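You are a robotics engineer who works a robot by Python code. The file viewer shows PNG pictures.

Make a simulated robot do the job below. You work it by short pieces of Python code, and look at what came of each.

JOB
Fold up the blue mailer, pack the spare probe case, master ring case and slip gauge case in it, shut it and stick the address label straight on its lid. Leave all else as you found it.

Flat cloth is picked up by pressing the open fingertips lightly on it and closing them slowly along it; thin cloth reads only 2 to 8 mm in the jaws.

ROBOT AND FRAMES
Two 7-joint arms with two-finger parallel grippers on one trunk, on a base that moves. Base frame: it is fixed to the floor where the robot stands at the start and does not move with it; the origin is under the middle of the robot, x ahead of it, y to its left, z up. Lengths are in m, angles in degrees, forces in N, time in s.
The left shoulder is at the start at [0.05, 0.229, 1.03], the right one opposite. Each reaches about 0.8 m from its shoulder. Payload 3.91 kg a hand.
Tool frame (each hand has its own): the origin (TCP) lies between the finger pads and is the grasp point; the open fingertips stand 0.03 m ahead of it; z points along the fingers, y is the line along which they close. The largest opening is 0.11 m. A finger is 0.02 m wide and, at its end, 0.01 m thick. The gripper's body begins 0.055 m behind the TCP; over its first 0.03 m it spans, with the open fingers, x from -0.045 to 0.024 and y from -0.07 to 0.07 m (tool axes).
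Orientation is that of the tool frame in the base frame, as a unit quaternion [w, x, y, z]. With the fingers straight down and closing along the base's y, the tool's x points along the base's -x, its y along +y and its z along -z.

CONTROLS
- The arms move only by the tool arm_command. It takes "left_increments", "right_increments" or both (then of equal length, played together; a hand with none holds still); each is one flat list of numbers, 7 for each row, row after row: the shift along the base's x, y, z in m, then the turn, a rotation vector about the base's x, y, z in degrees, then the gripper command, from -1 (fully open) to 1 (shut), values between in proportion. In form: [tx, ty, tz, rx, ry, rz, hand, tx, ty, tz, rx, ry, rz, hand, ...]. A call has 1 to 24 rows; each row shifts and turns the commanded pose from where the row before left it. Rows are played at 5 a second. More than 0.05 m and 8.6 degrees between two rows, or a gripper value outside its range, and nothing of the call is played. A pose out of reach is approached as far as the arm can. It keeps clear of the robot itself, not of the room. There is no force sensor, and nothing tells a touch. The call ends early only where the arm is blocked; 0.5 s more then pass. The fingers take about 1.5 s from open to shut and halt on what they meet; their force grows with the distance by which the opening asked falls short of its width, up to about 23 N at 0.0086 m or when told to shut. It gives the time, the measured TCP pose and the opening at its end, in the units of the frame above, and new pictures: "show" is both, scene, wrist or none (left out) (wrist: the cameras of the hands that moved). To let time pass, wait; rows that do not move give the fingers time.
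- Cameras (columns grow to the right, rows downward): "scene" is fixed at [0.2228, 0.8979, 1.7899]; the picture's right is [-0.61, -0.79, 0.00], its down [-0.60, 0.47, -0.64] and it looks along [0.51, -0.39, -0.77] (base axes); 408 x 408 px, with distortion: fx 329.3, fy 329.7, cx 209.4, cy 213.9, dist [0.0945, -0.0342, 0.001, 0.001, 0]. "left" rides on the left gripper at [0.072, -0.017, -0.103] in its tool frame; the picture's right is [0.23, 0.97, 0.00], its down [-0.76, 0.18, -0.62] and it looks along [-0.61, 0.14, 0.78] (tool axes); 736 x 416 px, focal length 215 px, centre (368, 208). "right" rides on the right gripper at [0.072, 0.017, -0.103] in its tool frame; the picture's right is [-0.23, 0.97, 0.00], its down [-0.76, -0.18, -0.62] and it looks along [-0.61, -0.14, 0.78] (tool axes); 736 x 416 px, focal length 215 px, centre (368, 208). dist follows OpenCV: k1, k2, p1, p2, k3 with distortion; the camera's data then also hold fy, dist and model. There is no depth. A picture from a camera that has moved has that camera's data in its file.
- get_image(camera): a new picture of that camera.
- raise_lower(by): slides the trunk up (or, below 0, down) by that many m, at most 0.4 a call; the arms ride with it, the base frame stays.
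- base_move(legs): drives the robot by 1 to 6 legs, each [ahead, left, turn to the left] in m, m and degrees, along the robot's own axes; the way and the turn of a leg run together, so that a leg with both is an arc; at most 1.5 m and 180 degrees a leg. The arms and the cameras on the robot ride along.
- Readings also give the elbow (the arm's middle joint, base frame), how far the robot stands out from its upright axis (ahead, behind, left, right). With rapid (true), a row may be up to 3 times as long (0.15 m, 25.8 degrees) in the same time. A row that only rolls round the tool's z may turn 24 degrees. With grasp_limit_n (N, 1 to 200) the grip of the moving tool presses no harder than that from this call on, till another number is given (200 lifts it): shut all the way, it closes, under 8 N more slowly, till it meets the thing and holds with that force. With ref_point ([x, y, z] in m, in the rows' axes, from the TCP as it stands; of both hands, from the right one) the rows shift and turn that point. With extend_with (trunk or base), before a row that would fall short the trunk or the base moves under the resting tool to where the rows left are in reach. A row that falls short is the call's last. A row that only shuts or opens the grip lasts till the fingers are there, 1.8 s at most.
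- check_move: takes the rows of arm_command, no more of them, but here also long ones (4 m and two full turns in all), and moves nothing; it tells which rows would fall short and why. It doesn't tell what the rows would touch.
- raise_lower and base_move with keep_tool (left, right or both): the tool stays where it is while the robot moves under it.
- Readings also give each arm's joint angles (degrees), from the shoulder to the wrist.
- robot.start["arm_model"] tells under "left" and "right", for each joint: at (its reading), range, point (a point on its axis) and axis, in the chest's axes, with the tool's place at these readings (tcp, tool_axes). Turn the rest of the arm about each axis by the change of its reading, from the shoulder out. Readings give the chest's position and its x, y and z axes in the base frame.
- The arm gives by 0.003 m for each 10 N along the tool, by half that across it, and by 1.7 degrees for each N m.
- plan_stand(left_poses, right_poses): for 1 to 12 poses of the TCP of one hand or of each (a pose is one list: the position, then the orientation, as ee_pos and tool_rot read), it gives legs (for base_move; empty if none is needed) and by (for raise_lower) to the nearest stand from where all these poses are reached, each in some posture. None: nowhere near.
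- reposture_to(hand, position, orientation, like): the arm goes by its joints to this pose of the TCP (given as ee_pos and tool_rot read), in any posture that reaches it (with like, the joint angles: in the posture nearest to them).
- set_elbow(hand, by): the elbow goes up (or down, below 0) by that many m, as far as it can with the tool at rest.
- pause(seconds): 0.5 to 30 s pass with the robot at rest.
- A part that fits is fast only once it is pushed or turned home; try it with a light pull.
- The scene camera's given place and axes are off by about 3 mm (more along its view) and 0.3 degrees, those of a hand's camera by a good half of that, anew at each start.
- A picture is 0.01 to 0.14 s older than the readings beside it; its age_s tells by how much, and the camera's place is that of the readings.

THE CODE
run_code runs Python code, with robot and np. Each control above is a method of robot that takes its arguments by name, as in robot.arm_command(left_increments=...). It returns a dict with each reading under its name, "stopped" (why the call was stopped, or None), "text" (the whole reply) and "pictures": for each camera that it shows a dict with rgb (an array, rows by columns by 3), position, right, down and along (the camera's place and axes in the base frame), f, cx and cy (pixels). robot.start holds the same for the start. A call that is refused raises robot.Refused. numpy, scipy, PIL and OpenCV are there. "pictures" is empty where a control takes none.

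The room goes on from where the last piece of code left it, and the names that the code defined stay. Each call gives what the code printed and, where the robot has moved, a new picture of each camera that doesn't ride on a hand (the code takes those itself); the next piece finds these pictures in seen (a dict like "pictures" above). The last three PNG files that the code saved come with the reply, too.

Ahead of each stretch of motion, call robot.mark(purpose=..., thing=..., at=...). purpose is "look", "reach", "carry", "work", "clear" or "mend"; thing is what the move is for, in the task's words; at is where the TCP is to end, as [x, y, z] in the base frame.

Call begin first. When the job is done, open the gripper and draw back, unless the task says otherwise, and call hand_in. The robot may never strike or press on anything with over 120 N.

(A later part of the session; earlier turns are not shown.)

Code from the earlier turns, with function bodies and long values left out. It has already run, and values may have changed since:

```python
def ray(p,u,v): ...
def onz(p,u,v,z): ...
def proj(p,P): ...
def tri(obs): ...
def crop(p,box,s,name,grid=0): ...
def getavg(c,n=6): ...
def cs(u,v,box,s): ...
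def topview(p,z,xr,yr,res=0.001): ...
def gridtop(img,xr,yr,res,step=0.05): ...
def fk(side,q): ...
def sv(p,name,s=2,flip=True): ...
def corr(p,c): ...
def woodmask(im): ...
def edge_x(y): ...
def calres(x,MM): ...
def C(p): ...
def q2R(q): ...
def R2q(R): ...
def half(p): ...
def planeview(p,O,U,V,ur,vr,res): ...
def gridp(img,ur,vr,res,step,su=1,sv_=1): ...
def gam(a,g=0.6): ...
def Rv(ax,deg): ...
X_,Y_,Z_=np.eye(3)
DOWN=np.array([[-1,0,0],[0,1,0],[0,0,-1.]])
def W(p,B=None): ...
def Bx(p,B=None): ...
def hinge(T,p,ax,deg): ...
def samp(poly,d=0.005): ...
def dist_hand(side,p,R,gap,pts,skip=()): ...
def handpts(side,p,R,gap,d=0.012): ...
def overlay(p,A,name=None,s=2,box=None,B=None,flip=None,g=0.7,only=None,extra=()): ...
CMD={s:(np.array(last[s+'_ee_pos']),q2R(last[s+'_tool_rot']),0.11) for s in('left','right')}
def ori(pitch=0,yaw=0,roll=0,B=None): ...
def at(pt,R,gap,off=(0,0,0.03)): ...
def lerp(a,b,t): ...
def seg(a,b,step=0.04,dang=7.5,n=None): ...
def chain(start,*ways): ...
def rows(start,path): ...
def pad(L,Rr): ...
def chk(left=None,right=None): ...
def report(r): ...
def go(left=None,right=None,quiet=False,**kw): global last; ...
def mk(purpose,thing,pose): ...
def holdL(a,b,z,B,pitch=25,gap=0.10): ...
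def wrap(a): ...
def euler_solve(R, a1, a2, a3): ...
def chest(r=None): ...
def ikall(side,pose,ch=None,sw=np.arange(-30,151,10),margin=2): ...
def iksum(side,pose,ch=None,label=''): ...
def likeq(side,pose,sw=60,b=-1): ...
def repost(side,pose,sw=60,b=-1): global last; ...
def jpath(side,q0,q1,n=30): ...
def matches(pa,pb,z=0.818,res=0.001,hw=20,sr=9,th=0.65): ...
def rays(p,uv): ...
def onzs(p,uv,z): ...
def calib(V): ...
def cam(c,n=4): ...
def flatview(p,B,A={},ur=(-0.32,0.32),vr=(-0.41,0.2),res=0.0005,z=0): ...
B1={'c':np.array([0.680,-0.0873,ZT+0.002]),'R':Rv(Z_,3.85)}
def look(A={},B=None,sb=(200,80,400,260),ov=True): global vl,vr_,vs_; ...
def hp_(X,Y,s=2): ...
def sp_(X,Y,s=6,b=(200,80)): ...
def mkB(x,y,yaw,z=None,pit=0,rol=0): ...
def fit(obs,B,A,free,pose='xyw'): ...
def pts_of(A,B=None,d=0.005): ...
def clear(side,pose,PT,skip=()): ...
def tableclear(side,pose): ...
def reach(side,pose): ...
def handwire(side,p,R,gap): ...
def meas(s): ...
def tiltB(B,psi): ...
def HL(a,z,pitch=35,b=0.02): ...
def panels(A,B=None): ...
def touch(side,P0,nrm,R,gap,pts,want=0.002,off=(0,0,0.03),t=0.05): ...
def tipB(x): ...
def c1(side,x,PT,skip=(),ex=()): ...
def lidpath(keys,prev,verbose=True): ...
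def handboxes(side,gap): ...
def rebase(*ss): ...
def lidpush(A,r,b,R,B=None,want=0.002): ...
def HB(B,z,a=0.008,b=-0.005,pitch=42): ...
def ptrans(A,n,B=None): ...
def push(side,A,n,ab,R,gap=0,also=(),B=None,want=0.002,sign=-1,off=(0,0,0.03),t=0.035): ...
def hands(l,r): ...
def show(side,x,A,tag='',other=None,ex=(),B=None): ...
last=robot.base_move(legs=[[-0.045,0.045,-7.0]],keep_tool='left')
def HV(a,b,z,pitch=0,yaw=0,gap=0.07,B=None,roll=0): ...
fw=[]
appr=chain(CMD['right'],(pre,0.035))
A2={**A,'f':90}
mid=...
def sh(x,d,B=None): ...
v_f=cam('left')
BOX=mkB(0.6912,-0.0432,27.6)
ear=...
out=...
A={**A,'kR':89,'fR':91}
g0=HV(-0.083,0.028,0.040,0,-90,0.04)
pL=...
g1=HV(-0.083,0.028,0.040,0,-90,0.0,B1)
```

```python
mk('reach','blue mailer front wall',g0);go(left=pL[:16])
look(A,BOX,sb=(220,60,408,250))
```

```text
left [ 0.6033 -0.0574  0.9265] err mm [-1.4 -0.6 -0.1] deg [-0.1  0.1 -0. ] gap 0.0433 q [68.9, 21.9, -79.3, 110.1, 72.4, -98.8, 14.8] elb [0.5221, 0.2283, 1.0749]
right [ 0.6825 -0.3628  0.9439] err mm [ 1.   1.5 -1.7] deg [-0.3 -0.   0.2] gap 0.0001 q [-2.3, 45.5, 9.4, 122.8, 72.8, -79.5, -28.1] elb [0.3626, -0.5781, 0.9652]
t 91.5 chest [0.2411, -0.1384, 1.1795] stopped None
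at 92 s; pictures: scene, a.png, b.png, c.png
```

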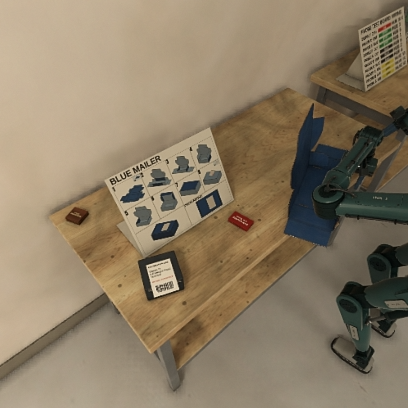

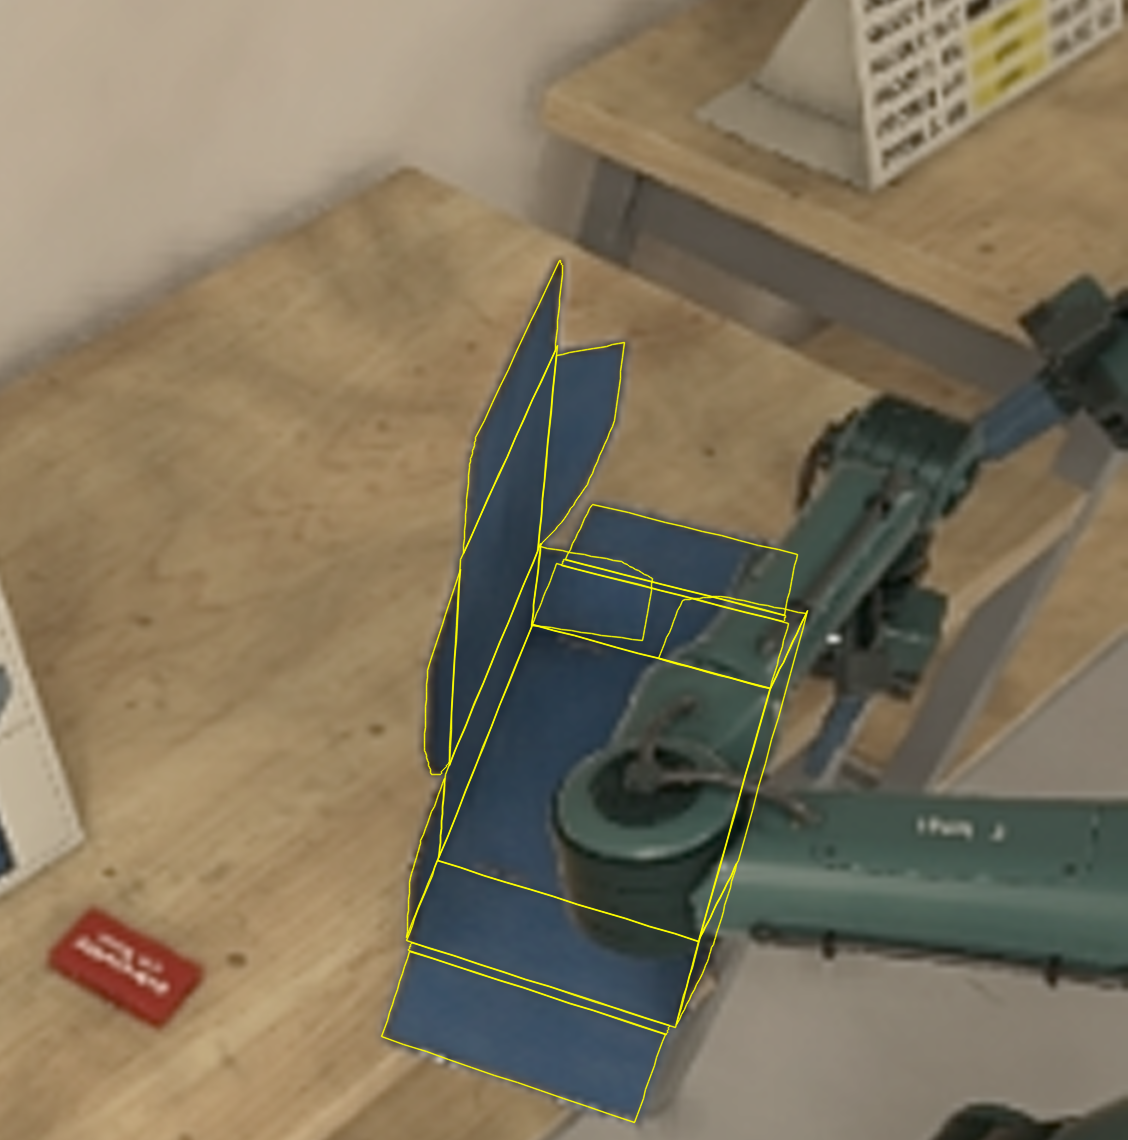

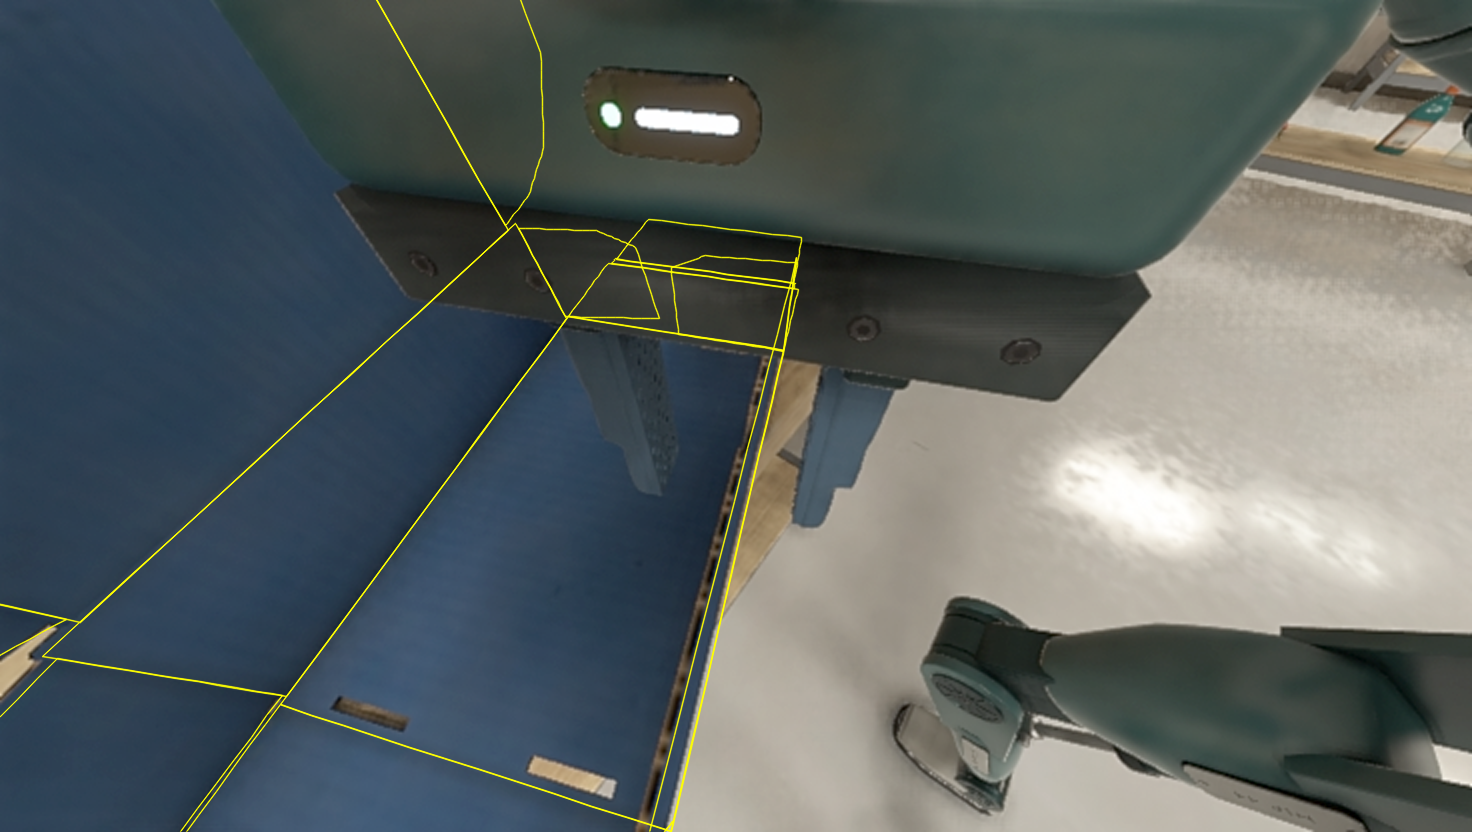

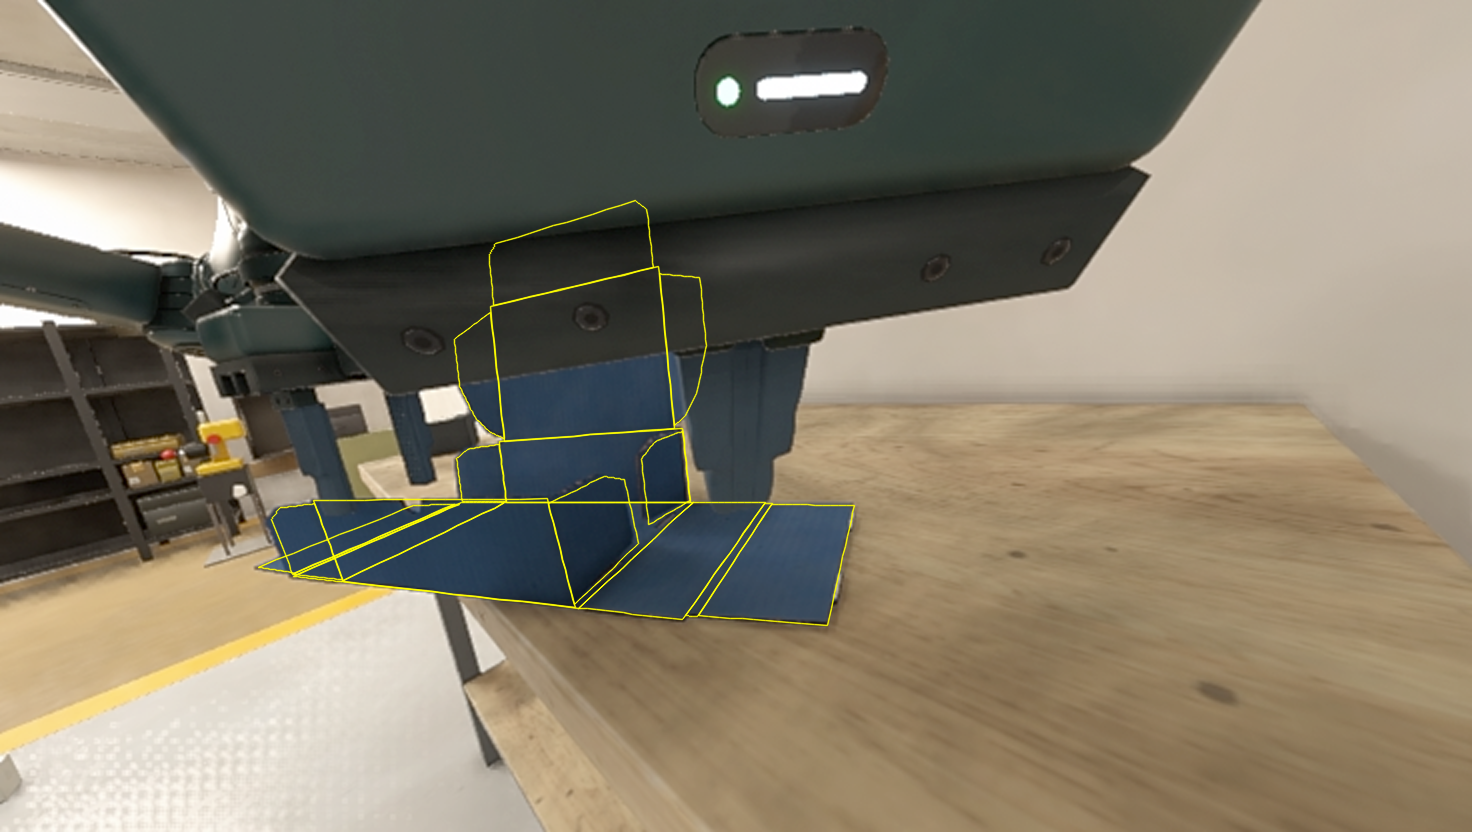

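```python
g0=HV(-0.081,0.028,0.040,0,-90,0.035);g0c=(g0[0],g0[1],0.0)
go(left=seg(CMD['left'],g0,0.02),quiet=True);go(left=[g0c])
g1=HV(-0.081,0.028,0.041,0,-90,0.0,B1)
mk('carry','blue mailer',g1);go(left=seg(CMD['left'],g1,n=9))
BOX=dict(B1);look(A,BOX,sb=(220,60,408,250))
```

```text
left [ 0.6066 -0.0565  0.8941] err mm [ 0.2 -0.6  0.8] deg [-0.   0.2 -0. ] gap 0.0026 q [65.9, 22.2, -81.8, 108.1, 68.5, -95.5, 13.2] elb [0.5159, 0.2293, 1.0608]
right [ 0.6825 -0.3628  0.9439] err mm [ 1.   1.5 -1.7] deg [-0.3 -0.1  0.2] gap 0.0001 q [-2.3, 45.5, 9.4, 122.8, 72.8, -79.5, -28.1] elb [0.3626, -0.5781, 0.9652]
t 93.9 chest [0.2411, -0.1383, 1.1795] stopped None
left [ 0.598  -0.0652  0.8934] err mm [ 0.7 -0.4 -0.9] deg [ 0.  -0.2  0.3] gap 0.0026 q [68.5, 21.3, -85.1, 109.2, 70.0, -93.5, -7.3] elb [0.5221, 0.2236, 1.072]
right [ 0.6825 -0.3628  0.9439] err mm [ 1.   1.5 -1.7] deg [-0.1 -0.1  0.2] gap 0.0001 q [-2.3, 45.5, 9.4, 122.8, 72.7, -79.5, -28.2] elb [0.3625, -0.5779, 0.9648]
t 96.0 chest [0.2411, -0.1383, 1.1798] stopped None
at 96 s; pictures: scene, a.png, b.png, c.png
```

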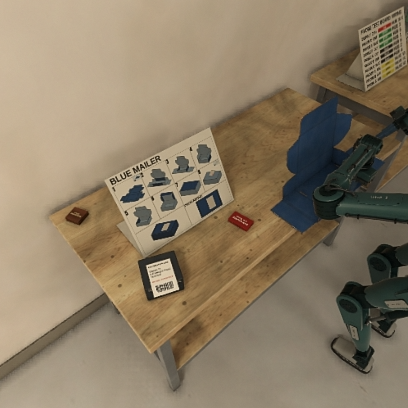

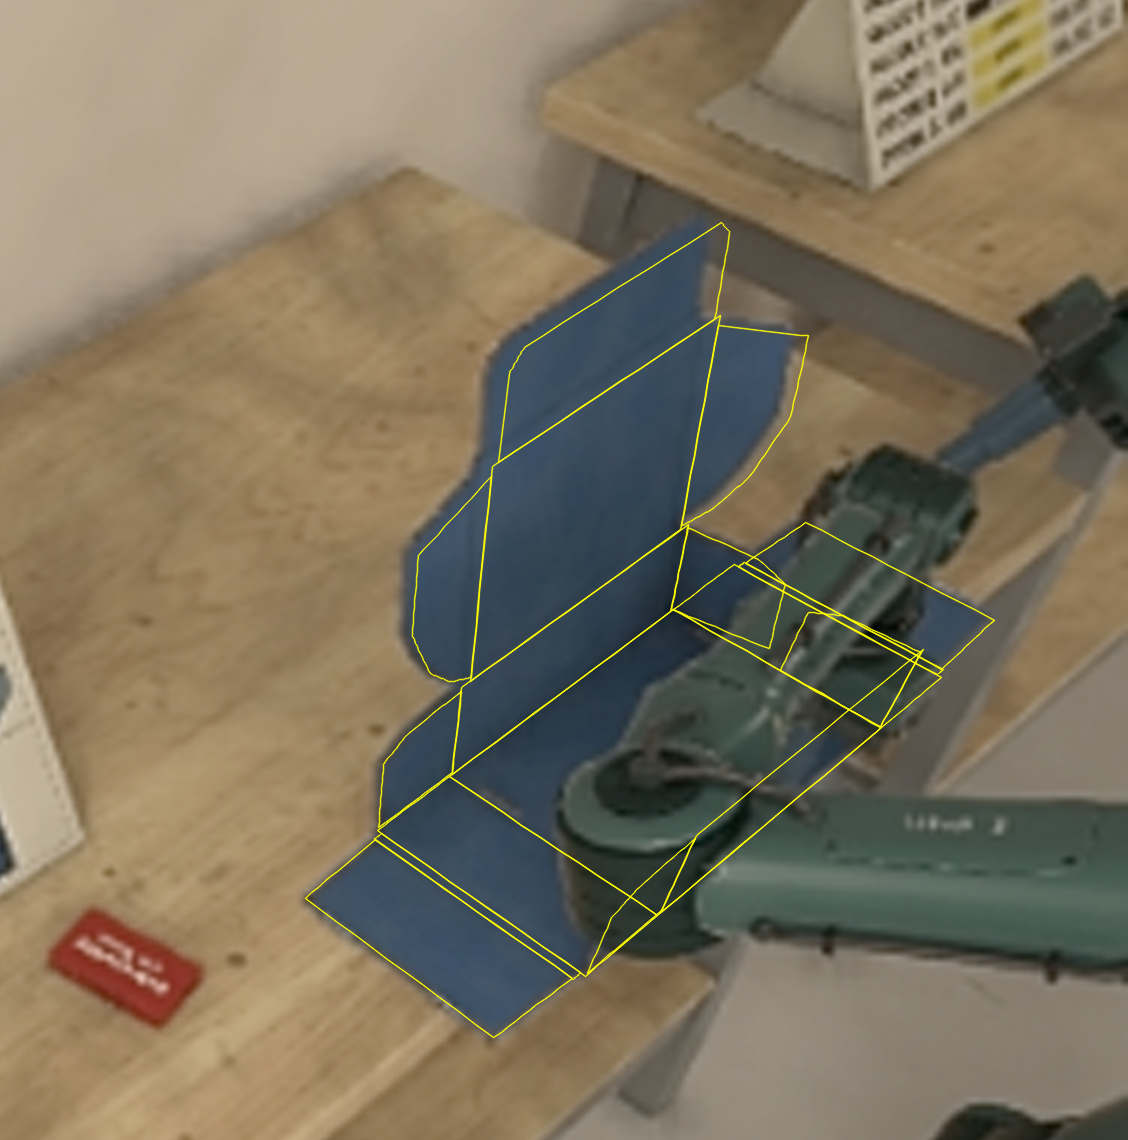

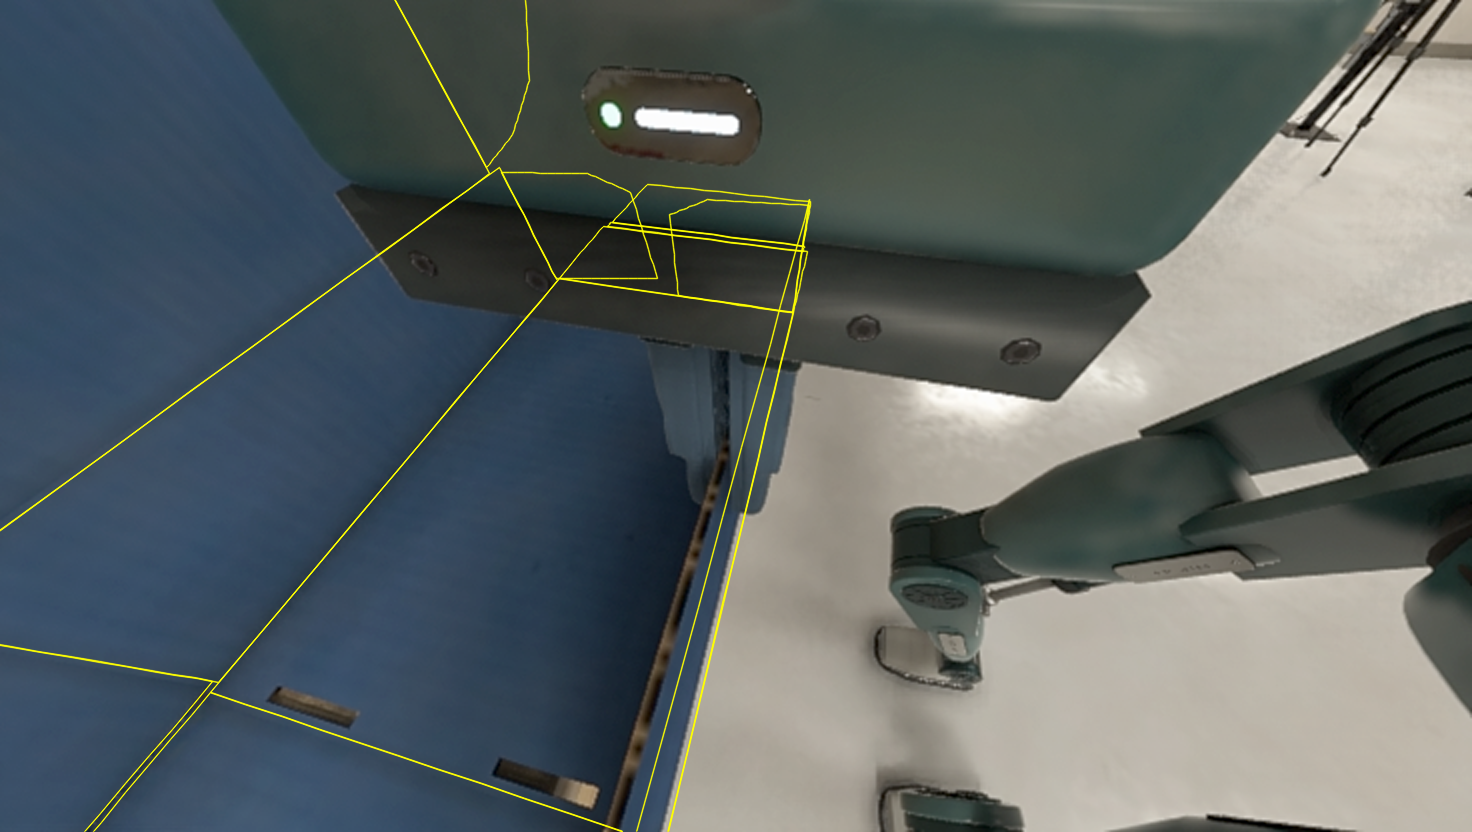

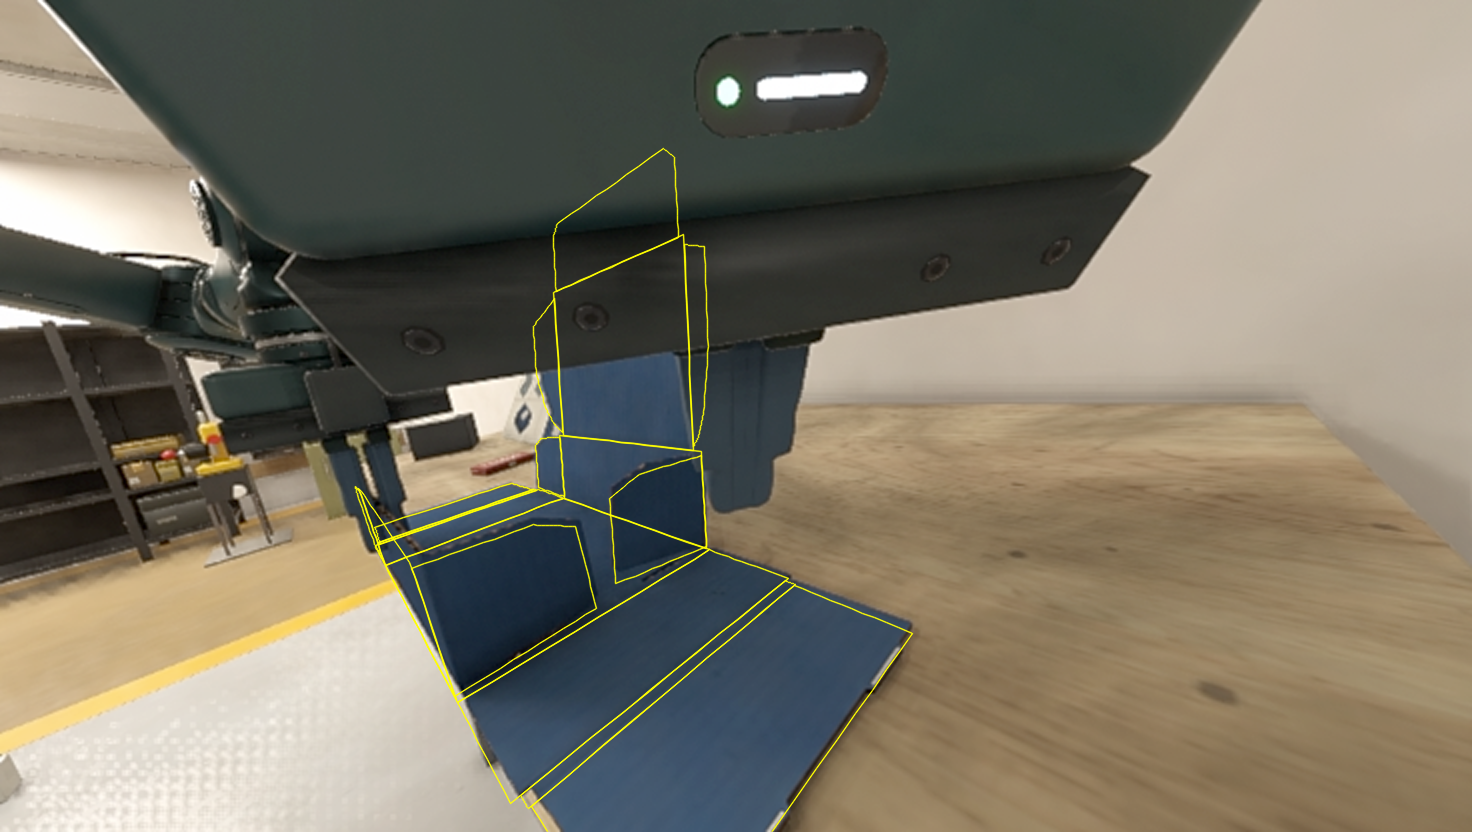

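```python
import inspect
print(A,BOX,CMD)
look(A,BOX)
```

```text
{'f': 89, 'k': np.float64(81.81902821351598), 'lid': -1, 'tuck': 0, 'dL': 0, 'dR': 29, 'fL': 0, 'fR': 91, 'kL': 0, 'kR': 89, 'oL': 0, 'oR': 0, 'sL': 0, 'sR': 0, 'iL': 0, 'iR': 0} {'c': array([ 0.68  , -0.0873,  0.8233]), 'R': array([[ 0.99774325, -0.06714462,  0.        ],
       [ 0.06714462,  0.99774325,  0.        ],
       [ 0.        ,  0.        ,  1.        ]])} {'left': (array([ 0.59730275, -0.0648019 ,  0.8943    ]), array([[-0.06714462,  0.99774325,  0.        ],
       [ 0.99774325,  0.06714462,  0.        ],
       [ 0.        ,  0.        , -1.        ]]), 0.0), 'right': (array([ 0.68146529, -0.36428538,  0.94559434]), array([[-3.98196910e-01, -8.44327926e-01,  3.58538108e-01],
       [-6.27457929e-01,  5.35826795e-01,  5.64965657e-01],
       [-6.69130606e-01,  8.40486109e-18, -7.43144825e-01]]), 0.0)}
at 96 s; pictures: a.png, b.png, c.png
```

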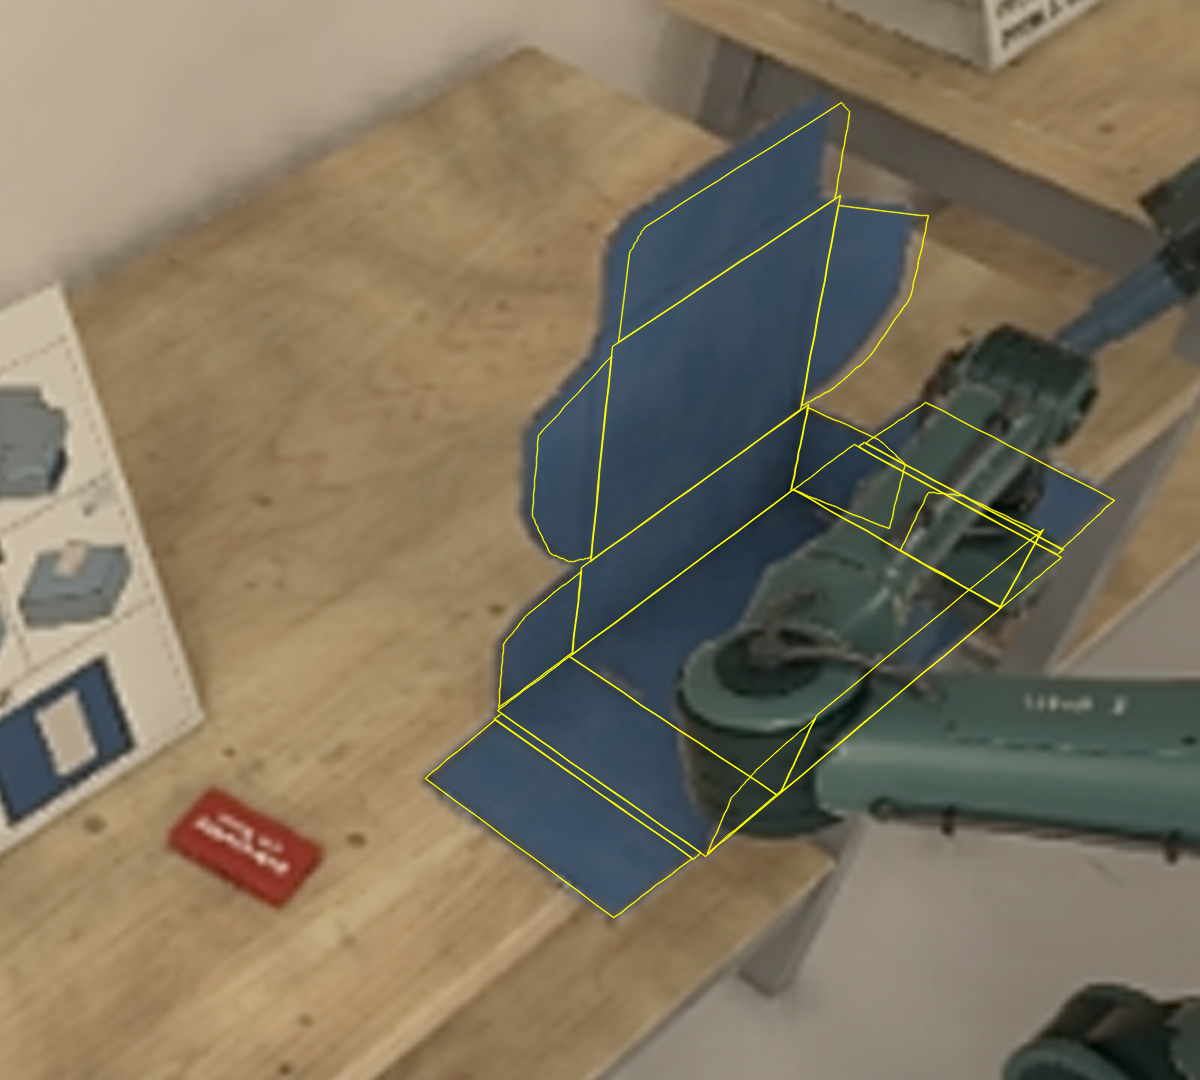

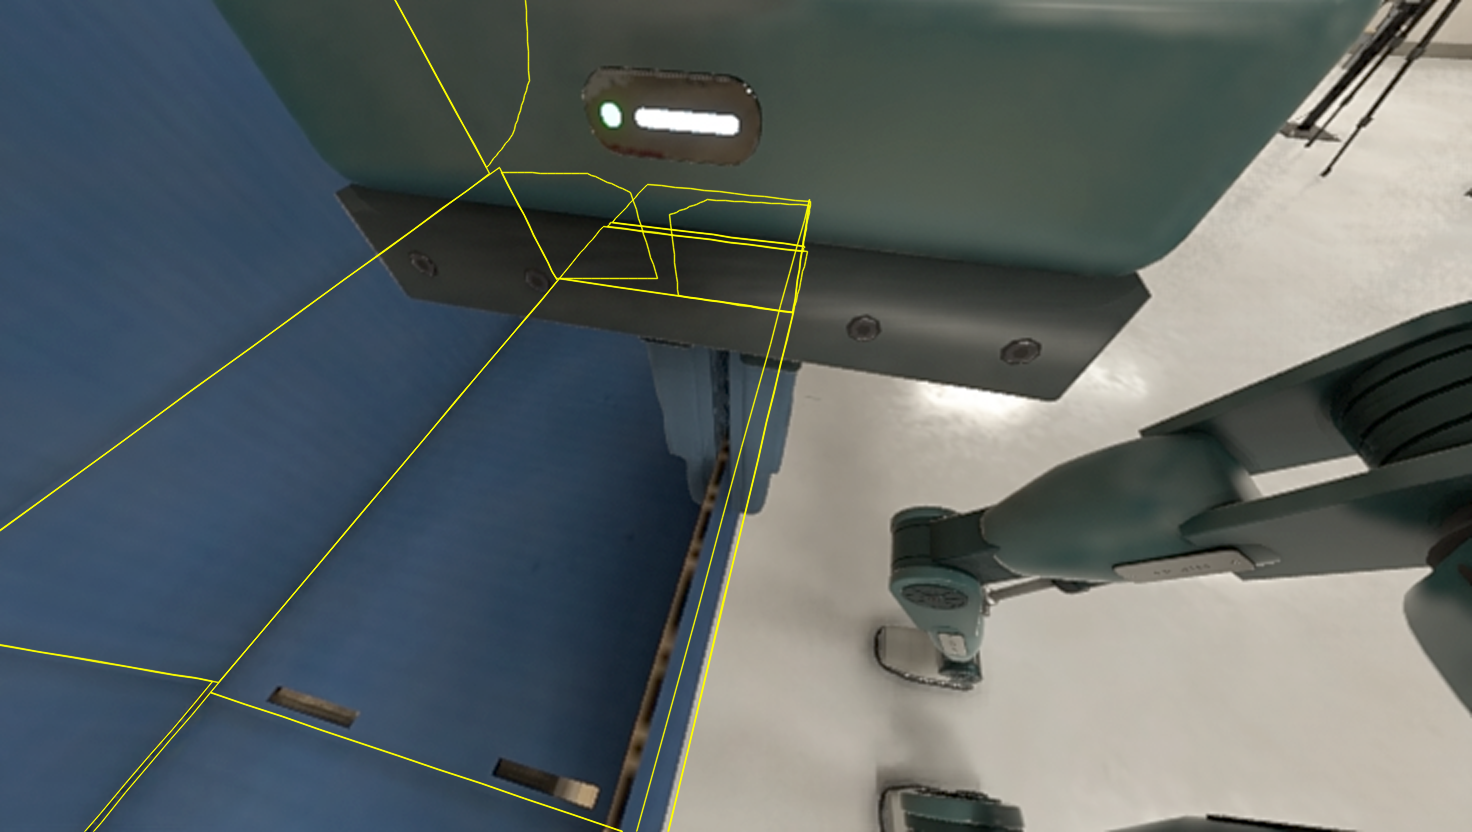

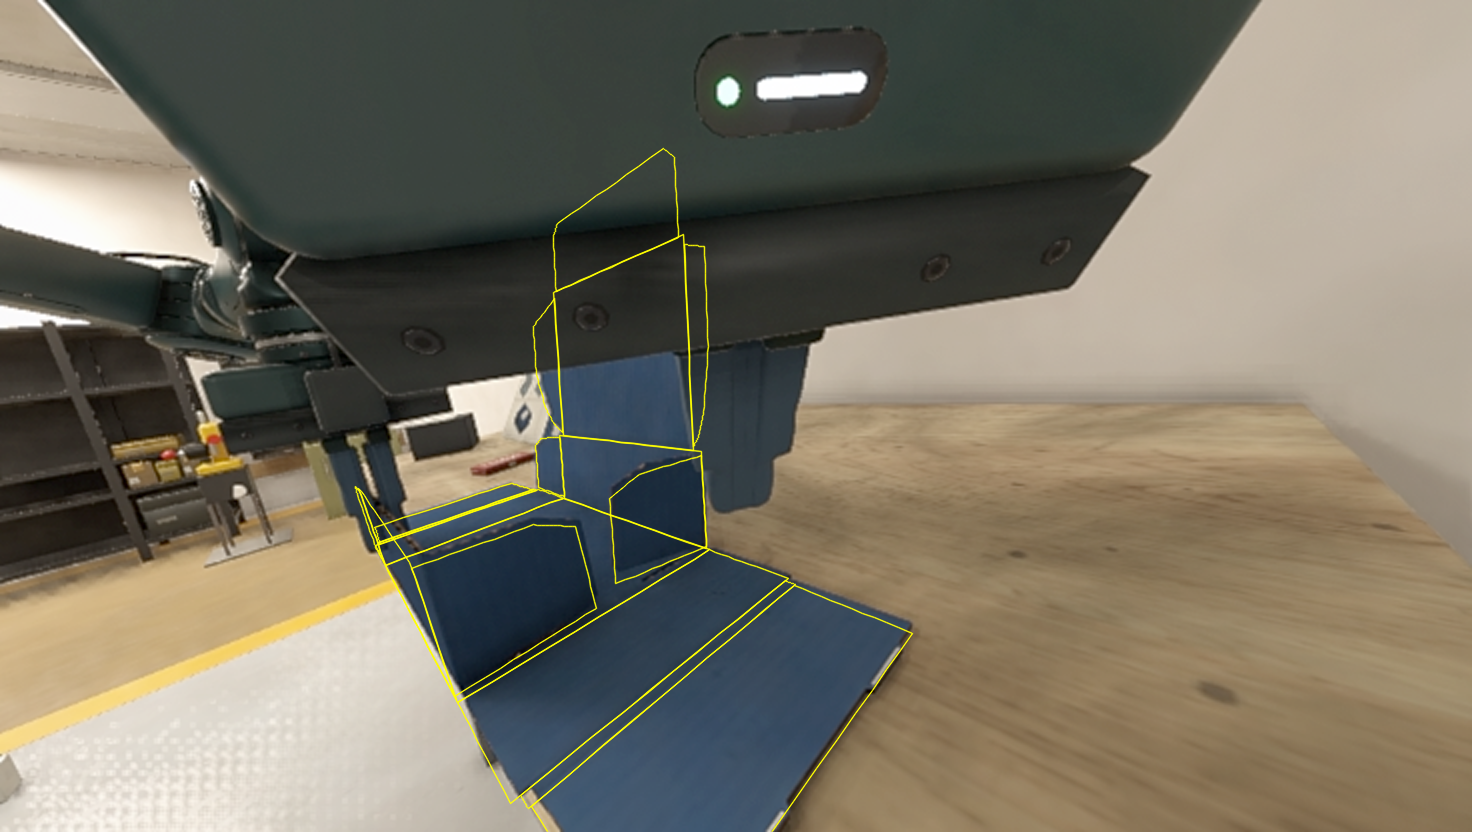

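```python
A2={**A,'k':79.5}
im=overlay(vs_,None,'a.png',10,(295,65,385,165))
im=overlay(vs_,A2,'b.png',10,(295,65,385,165))
im=overlay(vr_,A2,'c.png',5,(330,20,600,240),flip=2)
print(robot.start['arm_model']['right'])
print({k:v for k,v in last.items() if k not in('pictures','text')})
```

```text
{'at': [114.15, 9.8, -71.24, 89.92, -64.39, 111.08, -90.96], 'range': [[-66.0, 170.0], [-23.0, 147.0], [-147.0, 147.0], [2.0, 144.0], [-164.0, 164.0], [-115.0, 115.0], [-172.0, 172.0]], 'point': [[0.05, -0.1646, 0.0], [0.05, -0.229, 0.0], [0.1336, -0.2448, 0.0375], [0.329, -0.2631, 0.1322], [0.3486, -0.177, 0.1748], [0.352, 0.0133, 0.2482], [0.352, 0.0133, 0.1932]], 'axis': [[0.0, -1.0, 0.0], [0.4092, 0.0, -0.9125], [0.8991, -0.1702, 0.4032], [-0.4374, -0.317, 0.8416], [0.0167, 0.9328, 0.36], [-0.9998, 0.0176, 0.0005], [-0.0005, 0.0004, -1.0]], 'slides': [False, False, False, False, False, False, False], 'tcp': [0.3519, 0.0134, 0.0582], 'tool_axes': [[-1.0, 0.001, 0.0005], [0.001, 1.0, 0.0004], [-0.0005, 0.0004, -1.0]]}
{'stopped': None, 't': 96.0, 'left_ee_pos': [0.598, -0.0652, 0.8934], 'left_tool_rot': [0.001, 0.681, 0.732, 0.001], 'left_finger_gap': 0.0026, 'left_joint angles': [68.5, 21.3, -85.1, 109.2, 70.0, -93.5, -7.3], 'left_elbow': [0.5221, 0.2236, 1.072], 'right_ee_pos': [0.6825, -0.3628, 0.9439], 'right_tool_rot': [0.314, -0.451, 0.817, 0.172], 'right_finger_gap': 0.0001, 'right_joint angles': [-2.3, 45.5, 9.4, 122.8, 72.7, -79.5, -28.2], 'right_elbow': [0.3625, -0.5779, 0.9648], "left joints allow a turn about the tool's z of": [170.0, -190.0], 'trunk travel left (down, up)': [-0.4, 0.103], 'robot x, y, heading': [0.2438, -0.139, 7.4], 'stands out': [0.438, 0.295, 0.378, 0.523], 'chest position': [0.2411, -0.1383, 1.1798], 'chest axes': [[0.9909, 0.1347, 0.0], [-0.1347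, 0.9909, 0.0], [0.0, 0.0, 1.0]]}
at 96 s; pictures: a.png, b.png, c.png
```

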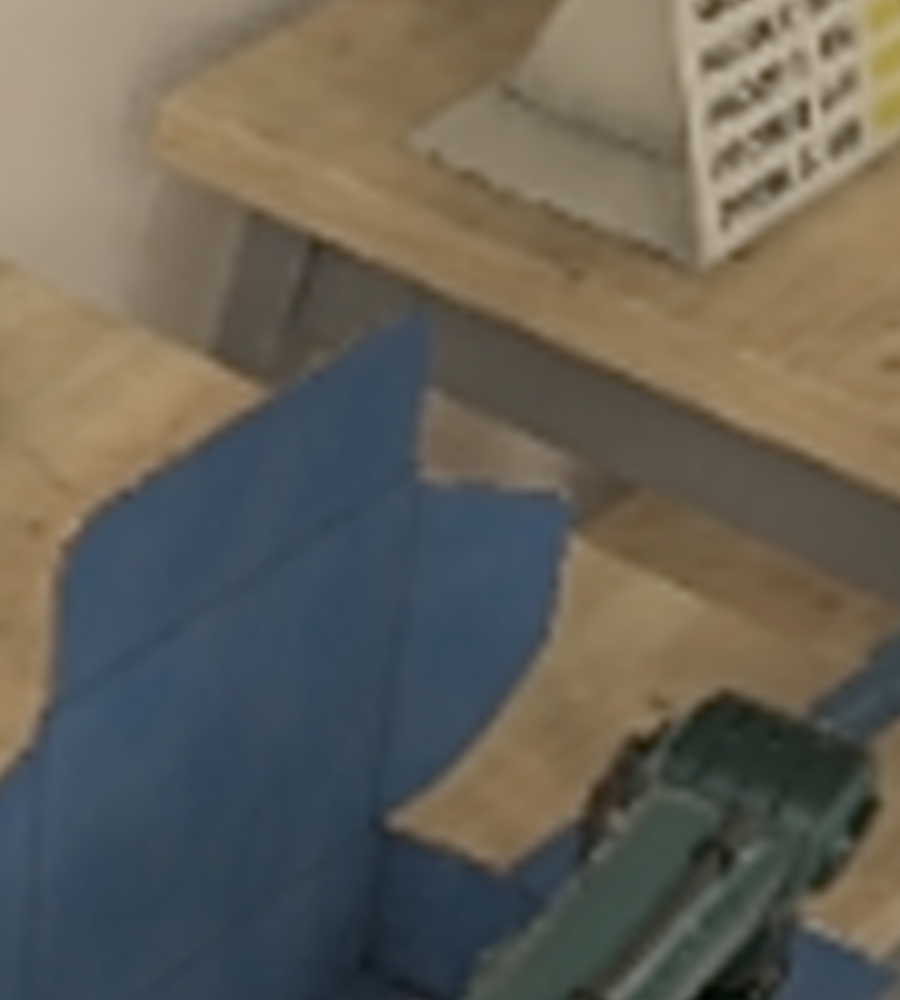

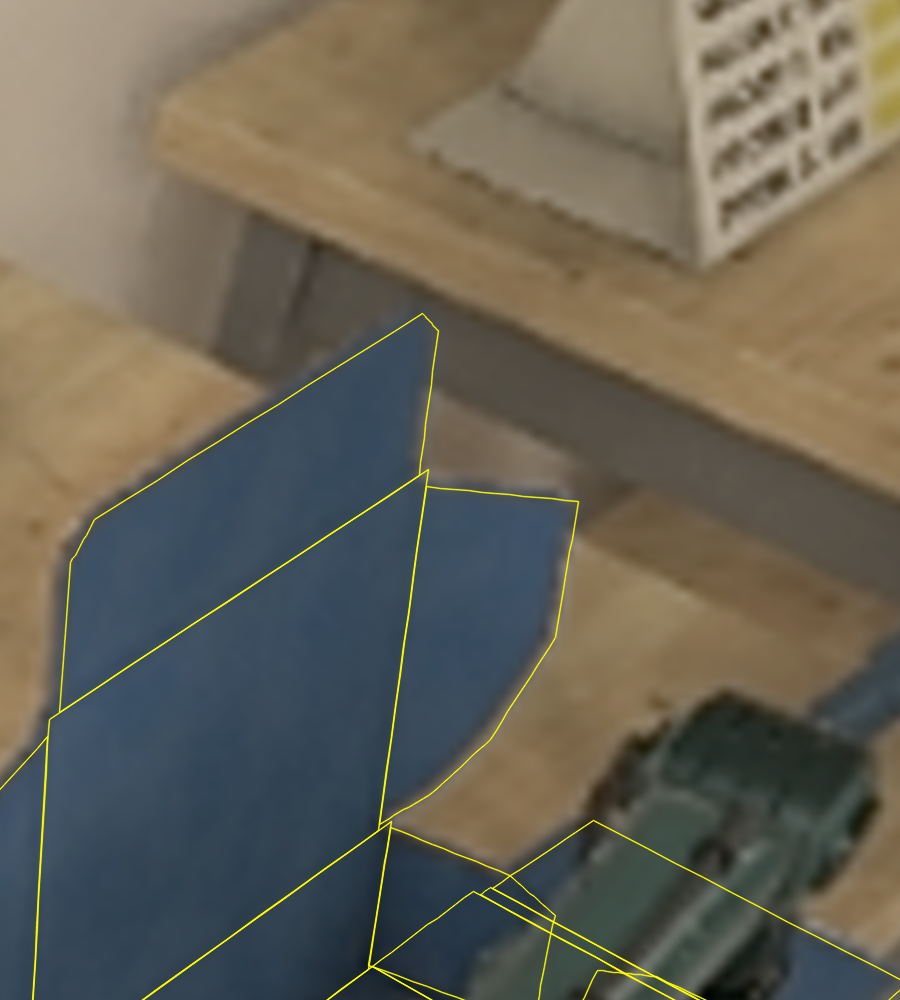

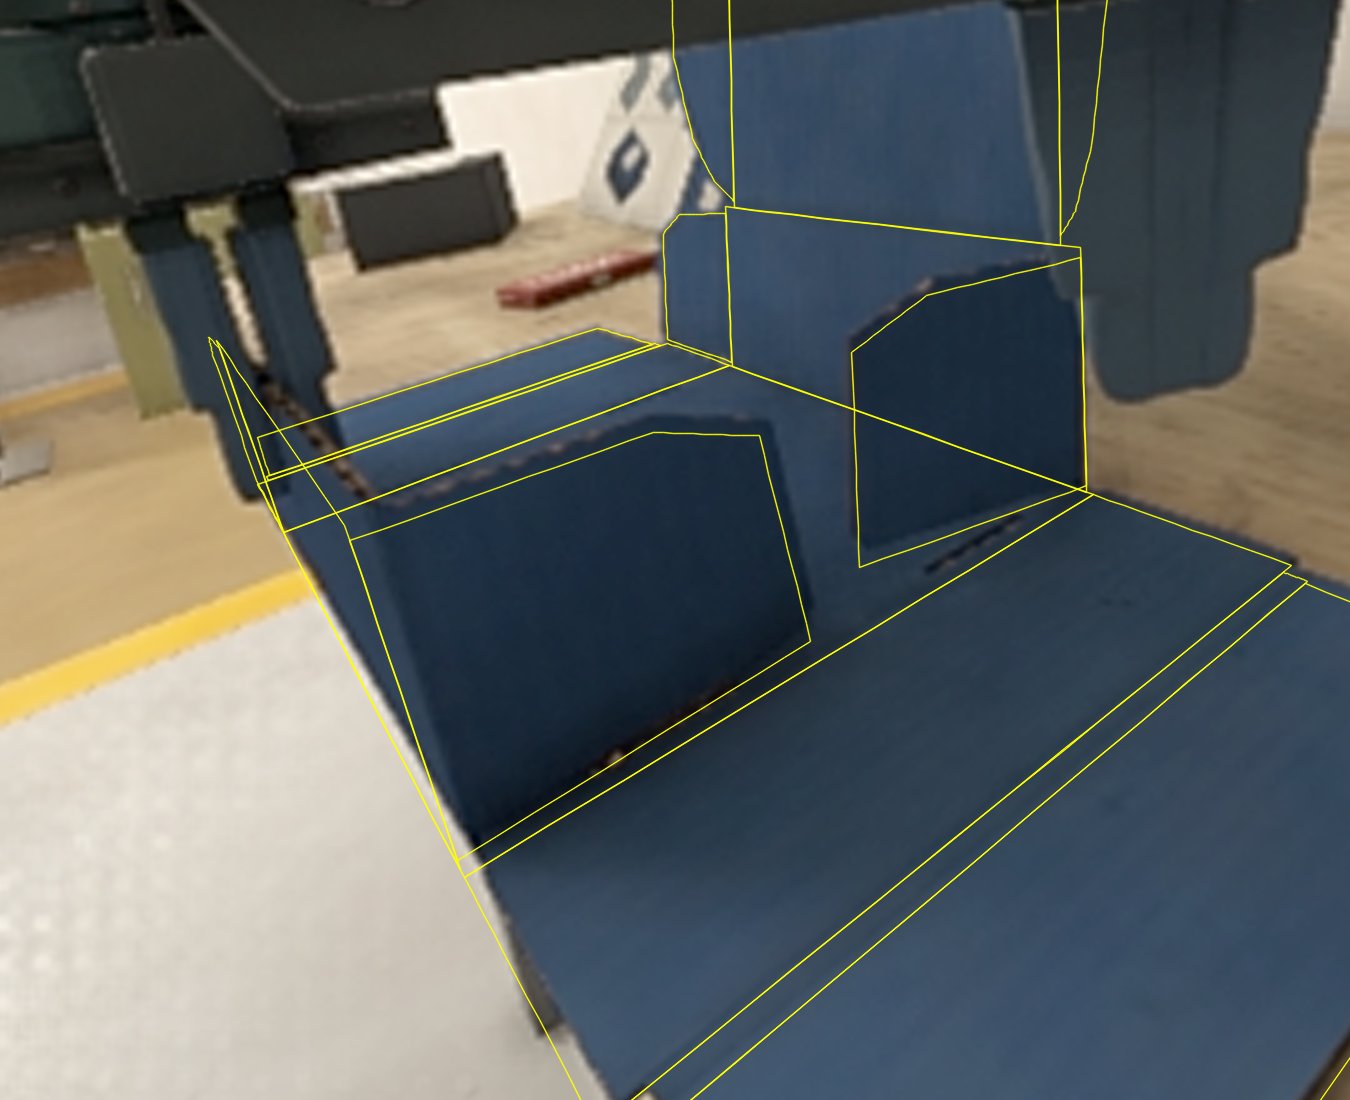

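```python
A.update(k=79.2,f=90)
def oriL(p,lam,B=None):
    B=B or BOX;return B['R']@Rv(X_,lam)@Rv(Y_,-p)@DOWN
def hold(side,a,b,z,pitch=25,tau=0,B=None,gap=0.0):
    B=B or BOX;s=1 if side=='left' else -1
    R=B['R']@Rv(Y_,tau)@B['R'].T@ori(pitch,-90*s,0,B)
    return at(W([a,b,z],B),R,gap,(0.01,0,0.03))
for tau in(0,2,4,6):
    x=hold('left',0.022,0.025,0.001,25,tau);show('left',x,{**A,'k':76.5},'tau%d'%tau,ex=('base',))
G=0.06
offL=(0,G/2+0.005,0.03)
S1=[]
for th,p,lam,ins in[(0,55,0,0.020),(15,55,0,0.020),(30,55,2,0.021),(45,53,8,0.022),(60,50,16,0.024),(75,45,25,0.028),(88,38,32,0.034)]:
    AA={**A,'oR':th,'k':76.5}
    x,part=push('right',AA,'oR',(-0.0825+ins,-0.184),oriL(p,lam),G,also=('sR','iR'),off=offL,t=0.05,want=0.0015)
    S1.append(x);show('right',x,AA,'%d %s'%(th,part),other=hold('left',0.022,0.025,0.001,25,4))
    print('    Ltip',np.round(Bx(x[0]+x[1]@np.array(offL)),3))
pre=at(W([-0.11,-0.186,-0.022]),oriL(55,0),G,offL)
pre0=at(W([-0.125,-0.20,0.04]),ori(50,15,0),0.05,offL)
Rp=chain(CMD['right'],pre0,pre,sh(S1[0],[0,0,-0.004]),*S1[1:])
for x in Rp[:10]: show('right',x,A)
chk(right=Rp)
```

```text
tau0 [0.022 0.016 0.005] g0.000 | fing k:tip+ 50 | body lid:body 8 | rch 0.47 tbl 0.003 hand 0.259
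tau2 [0.022 0.016 0.005] g0.000 | fing k:fin+ 50 | body k:body 5 | rch 0.47 tbl 0.003 hand 0.259
tau4 [0.022 0.016 0.005] g0.000 | fing k:fin+ 49 | body k:body 2 | rch 0.48 tbl 0.002 hand 0.259
tau6 [0.022 0.016 0.005] g0.000 | fing k:fin+ 48 | body k:body -1 | rch 0.49 tbl 0.002 hand 0.259
0 fin+ [-0.062 -0.219 -0.028] g0.060 | fing oR:fin+ 2 | body f:body 44 | rch 0.29 tbl 0.014 hand 0.201
    Ltip [-0.062 -0.184 -0.028]
15 fin+ [-0.063 -0.225 -0.014] g0.060 | fing oR:fin+ 2 | body iR:body 46 | rch 0.28 tbl 0.014 hand 0.204
    Ltip [-0.063 -0.19  -0.014]
30 fin+ [-0.061 -0.226  0.002] g0.060 | fing oR:fin+ 2 | body iR:bodb 31 | rch 0.27 tbl 0.013 hand 0.204
    Ltip [-0.062 -0.191  0.003]
45 fin+ [-0.06  -0.22   0.017] g0.060 | fing oR:fin+ 2 | body iR:bodb 25 | rch 0.25 tbl 0.017 hand 0.201
    Ltip [-0.06  -0.186  0.022]
60 fin+ [-0.058 -0.205  0.031] g0.060 | fing iR:fin+ 2 | body iR:bodb 19 | rch 0.24 tbl 0.022 hand 0.189
    Ltip [-0.058 -0.171  0.041]
75 fin+ [-0.055 -0.181  0.039] g0.060 | fing oR:fin+ 2 | body iR:body 21 | rch 0.24 tbl 0.019 hand 0.170
    Ltip [-0.055 -0.15   0.054]
88 tip+ [-0.048 -0.166  0.039] g0.060 | fing oR:tip+ 2 | body iR:body 20 | rch 0.26 tbl 0.015 hand 0.156
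    Ltip [-0.048 -0.137  0.058]
 [-0.023 -0.255  0.09 ] g0.008 | fing iR:tip+ 83 | body iR:body 136 | rch 0.30 tbl 0.085 hand 0.219
 [-0.041 -0.251  0.08 ] g0.017 | fing iR:tip+ 73 | body iR:body 127 | rch 0.27 tbl 0.075 hand 0.207
 [-0.06  -0.246  0.07 ] g0.025 | fing iR:tip+ 62 | body iR:body 121 | rch 0.24 tbl 0.064 hand 0.196
 [-0.078 -0.242  0.06 ] g0.033 | fing iR:tip- 53 | body iR:body 119 | rch 0.22 tbl 0.054 hand 0.187
 [-0.097 -0.238  0.05 ] g0.042 | fing iR:tip- 46 | body f:body 119 | rch 0.21 tbl 0.049 hand 0.180
 [-0.116 -0.234  0.04 ] g0.050 | fing iR:tip- 50 | body f:body 121 | rch 0.20 tbl 0.058 hand 0.176
 [-0.114 -0.229  0.019] g0.053 | fing iR:tip- 37 | body f:body 106 | rch 0.22 tbl 0.058 hand 0.168
 [-0.112 -0.225 -0.001] g0.057 | fing oR:tip+ 27 | body f:body 96 | rch 0.24 tbl 0.059 hand 0.164
 [-0.11  -0.221 -0.022] g0.060 | fing oR:tip+ 26 | body f:body 87 | rch 0.27 tbl 0.061 hand 0.164
 [-0.086 -0.22  -0.027] g0.060 | fing oR:tip+ 14 | body f:body 65 | rch 0.28 tbl 0.038 hand 0.158
right hand would fall short: row 4, 5, 6 (row 4: joint 4 at its end (1 is at the shoulder); short by 0.003 m and 1.0 degrees; another posture of the arm reaches the last pose; with extend_with the robot looks for a place from which the rows are in reach)
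at 96 s; pictures: scene
```

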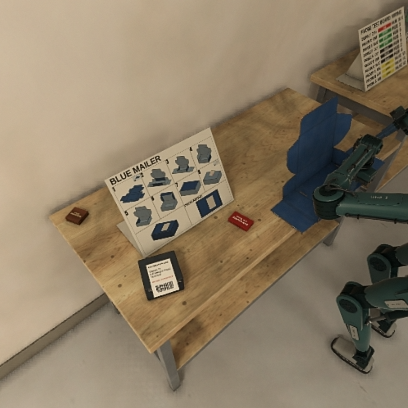

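```python
pre0=at(W([-0.104,-0.192,0.022]),ori(40,12,0),0.05,offL)
pre=at(W([-0.098,-0.185,-0.018]),oriL(50,0),G,offL)
und=sh(S1[0],[0,0,-0.005])
Rp=chain(CMD['right'],pre0,pre,(und,0.02))
for x in Rp: show('right',x,A)
chk(right=Rp+chain(und,*S1[1:]))
l0=CMD['left']
l1=(l0[0],l0[1],0.022)
l2=HV(-0.080,0.028,0.092,3,-90,0.022)
l3=hold('left',-0.04,0.026,0.094,12,0,gap=0.005)
l4=hold('left',0.012,0.025,0.04,23,2)
l5=hold('left',0.022,0.025,0.006,25,4.5)
l6=hold('left',0.022,0.025,-0.006,25,4.5)
Lp=[l1,l1]+chain(l1,(l2,0.03),l3,l4,(l5,0.02),(l6,0.006))
for x in Lp: show('left',x,A)
chk(left=Lp);print(len(Lp),len(Rp))
```

```text
[-0.02  -0.254  0.087] g0.008 | fing iR:tip- 80 | body iR:body 135 | rch 0.30 tbl 0.082 hand 0.216
 [-0.035 -0.248  0.074] g0.017 | fing iR:tip- 67 | body iR:body 124 | rch 0.28 tbl 0.069 hand 0.201
 [-0.05  -0.243  0.061] g0.025 | fing iR:tip- 54 | body f:body 112 | rch 0.25 tbl 0.056 hand 0.186
 [-0.065 -0.237  0.048] g0.033 | fing iR:tip- 41 | body f:body 98 | rch 0.24 tbl 0.043 hand 0.173
 [-0.081 -0.232  0.035] g0.042 | fing iR:tip- 29 | body f:body 88 | rch 0.22 tbl 0.035 hand 0.162
 [-0.097 -0.226  0.022] g0.050 | fing iR:tip- 26 | body f:body 82 | rch 0.22 tbl 0.039 hand 0.153
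 [-0.097 -0.224  0.009] g0.053 | fing iR:tip- 17 | body f:body 75 | rch 0.23 tbl 0.042 hand 0.151
 [-0.097 -0.222 -0.005] g0.057 | fing oR:tip+ 10 | body f:body 72 | rch 0.24 tbl 0.045 hand 0.152
 [-0.098 -0.22  -0.018] g0.060 | fing oR:tip+ 14 | body f:body 70 | rch 0.26 tbl 0.049 hand 0.153
 [-0.08  -0.22  -0.026] g0.060 | fing oR:tip+ 9 | body f:body 56 | rch 0.28 tbl 0.031 hand 0.152
 [-0.062 -0.219 -0.033] g0.060 | fing oR:fin+ 6 | body f:body 44 | rch 0.30 tbl 0.014 hand 0.152
right hand would fall short: row 5, 6 (row 5: joint 4 at its end (1 is at the shoulder); short by 0.003 m and 1.0 degrees; another posture of the arm reaches the last pose; with extend_with the robot looks for a place from which the rows are in reach)
 [-0.081  0.028  0.041] g0.022 | fing f:tip- 10 | body f:body 52 | rch 0.39 tbl 0.043 hand 0.232
 [-0.081  0.028  0.041] g0.022 | fing f:tip- 10 | body f:body 52 | rch 0.39 tbl 0.043 hand 0.232
 [-0.081  0.023  0.067] g0.022 | fing f:tip- 9 | body f:body 78 | rch 0.38 tbl 0.068 hand 0.230
 [-0.08   0.018  0.093] g0.022 | fing f:tip- 20 | body f:body 103 | rch 0.38 tbl 0.094 hand 0.226
 [-0.06   0.017  0.094] g0.013 | fing f:tip- 20 | body f:body 102 | rch 0.39 tbl 0.095 hand 0.232
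 [-0.04   0.016  0.096] g0.005 | fing f:tip- 36 | body lid:body 86 | rch 0.40 tbl 0.096 hand 0.239
 [-0.014  0.016  0.07 ] g0.003 | fing f:tip- 57 | body lid:body 53 | rch 0.42 tbl 0.069 hand 0.251
 [0.012 0.016 0.044] g0.000 | fing base:tip+ 40 | body lid:body 19 | rch 0.45 tbl 0.042 hand 0.257
 [0.017 0.016 0.027] g0.000 | fing base:tip+ 22 | body lid:body 9 | rch 0.47 tbl 0.024 hand 0.257
 [0.022 0.016 0.01 ] g0.000 | fing base:tip+ 6 | body lid:body -1 | rch 0.48 tbl 0.007 hand 0.259
 [0.022 0.016 0.006] g0.000 | fing base:tip+ 2 | body k:body -2 | rch 0.48 tbl 0.003 hand 0.259
 [0.022 0.016 0.002] g0.000 | fing base:tip+ -2 | body k:body -2 | rch 0.48 tbl -0.001 hand 0.259
 [ 0.022  0.016 -0.002] g0.000 | fing base:tip+ -4 | body k:body -3 | rch 0.48 tbl -0.005 hand 0.259
every row is in reach
13 11
at 96 s; pictures: scene
```

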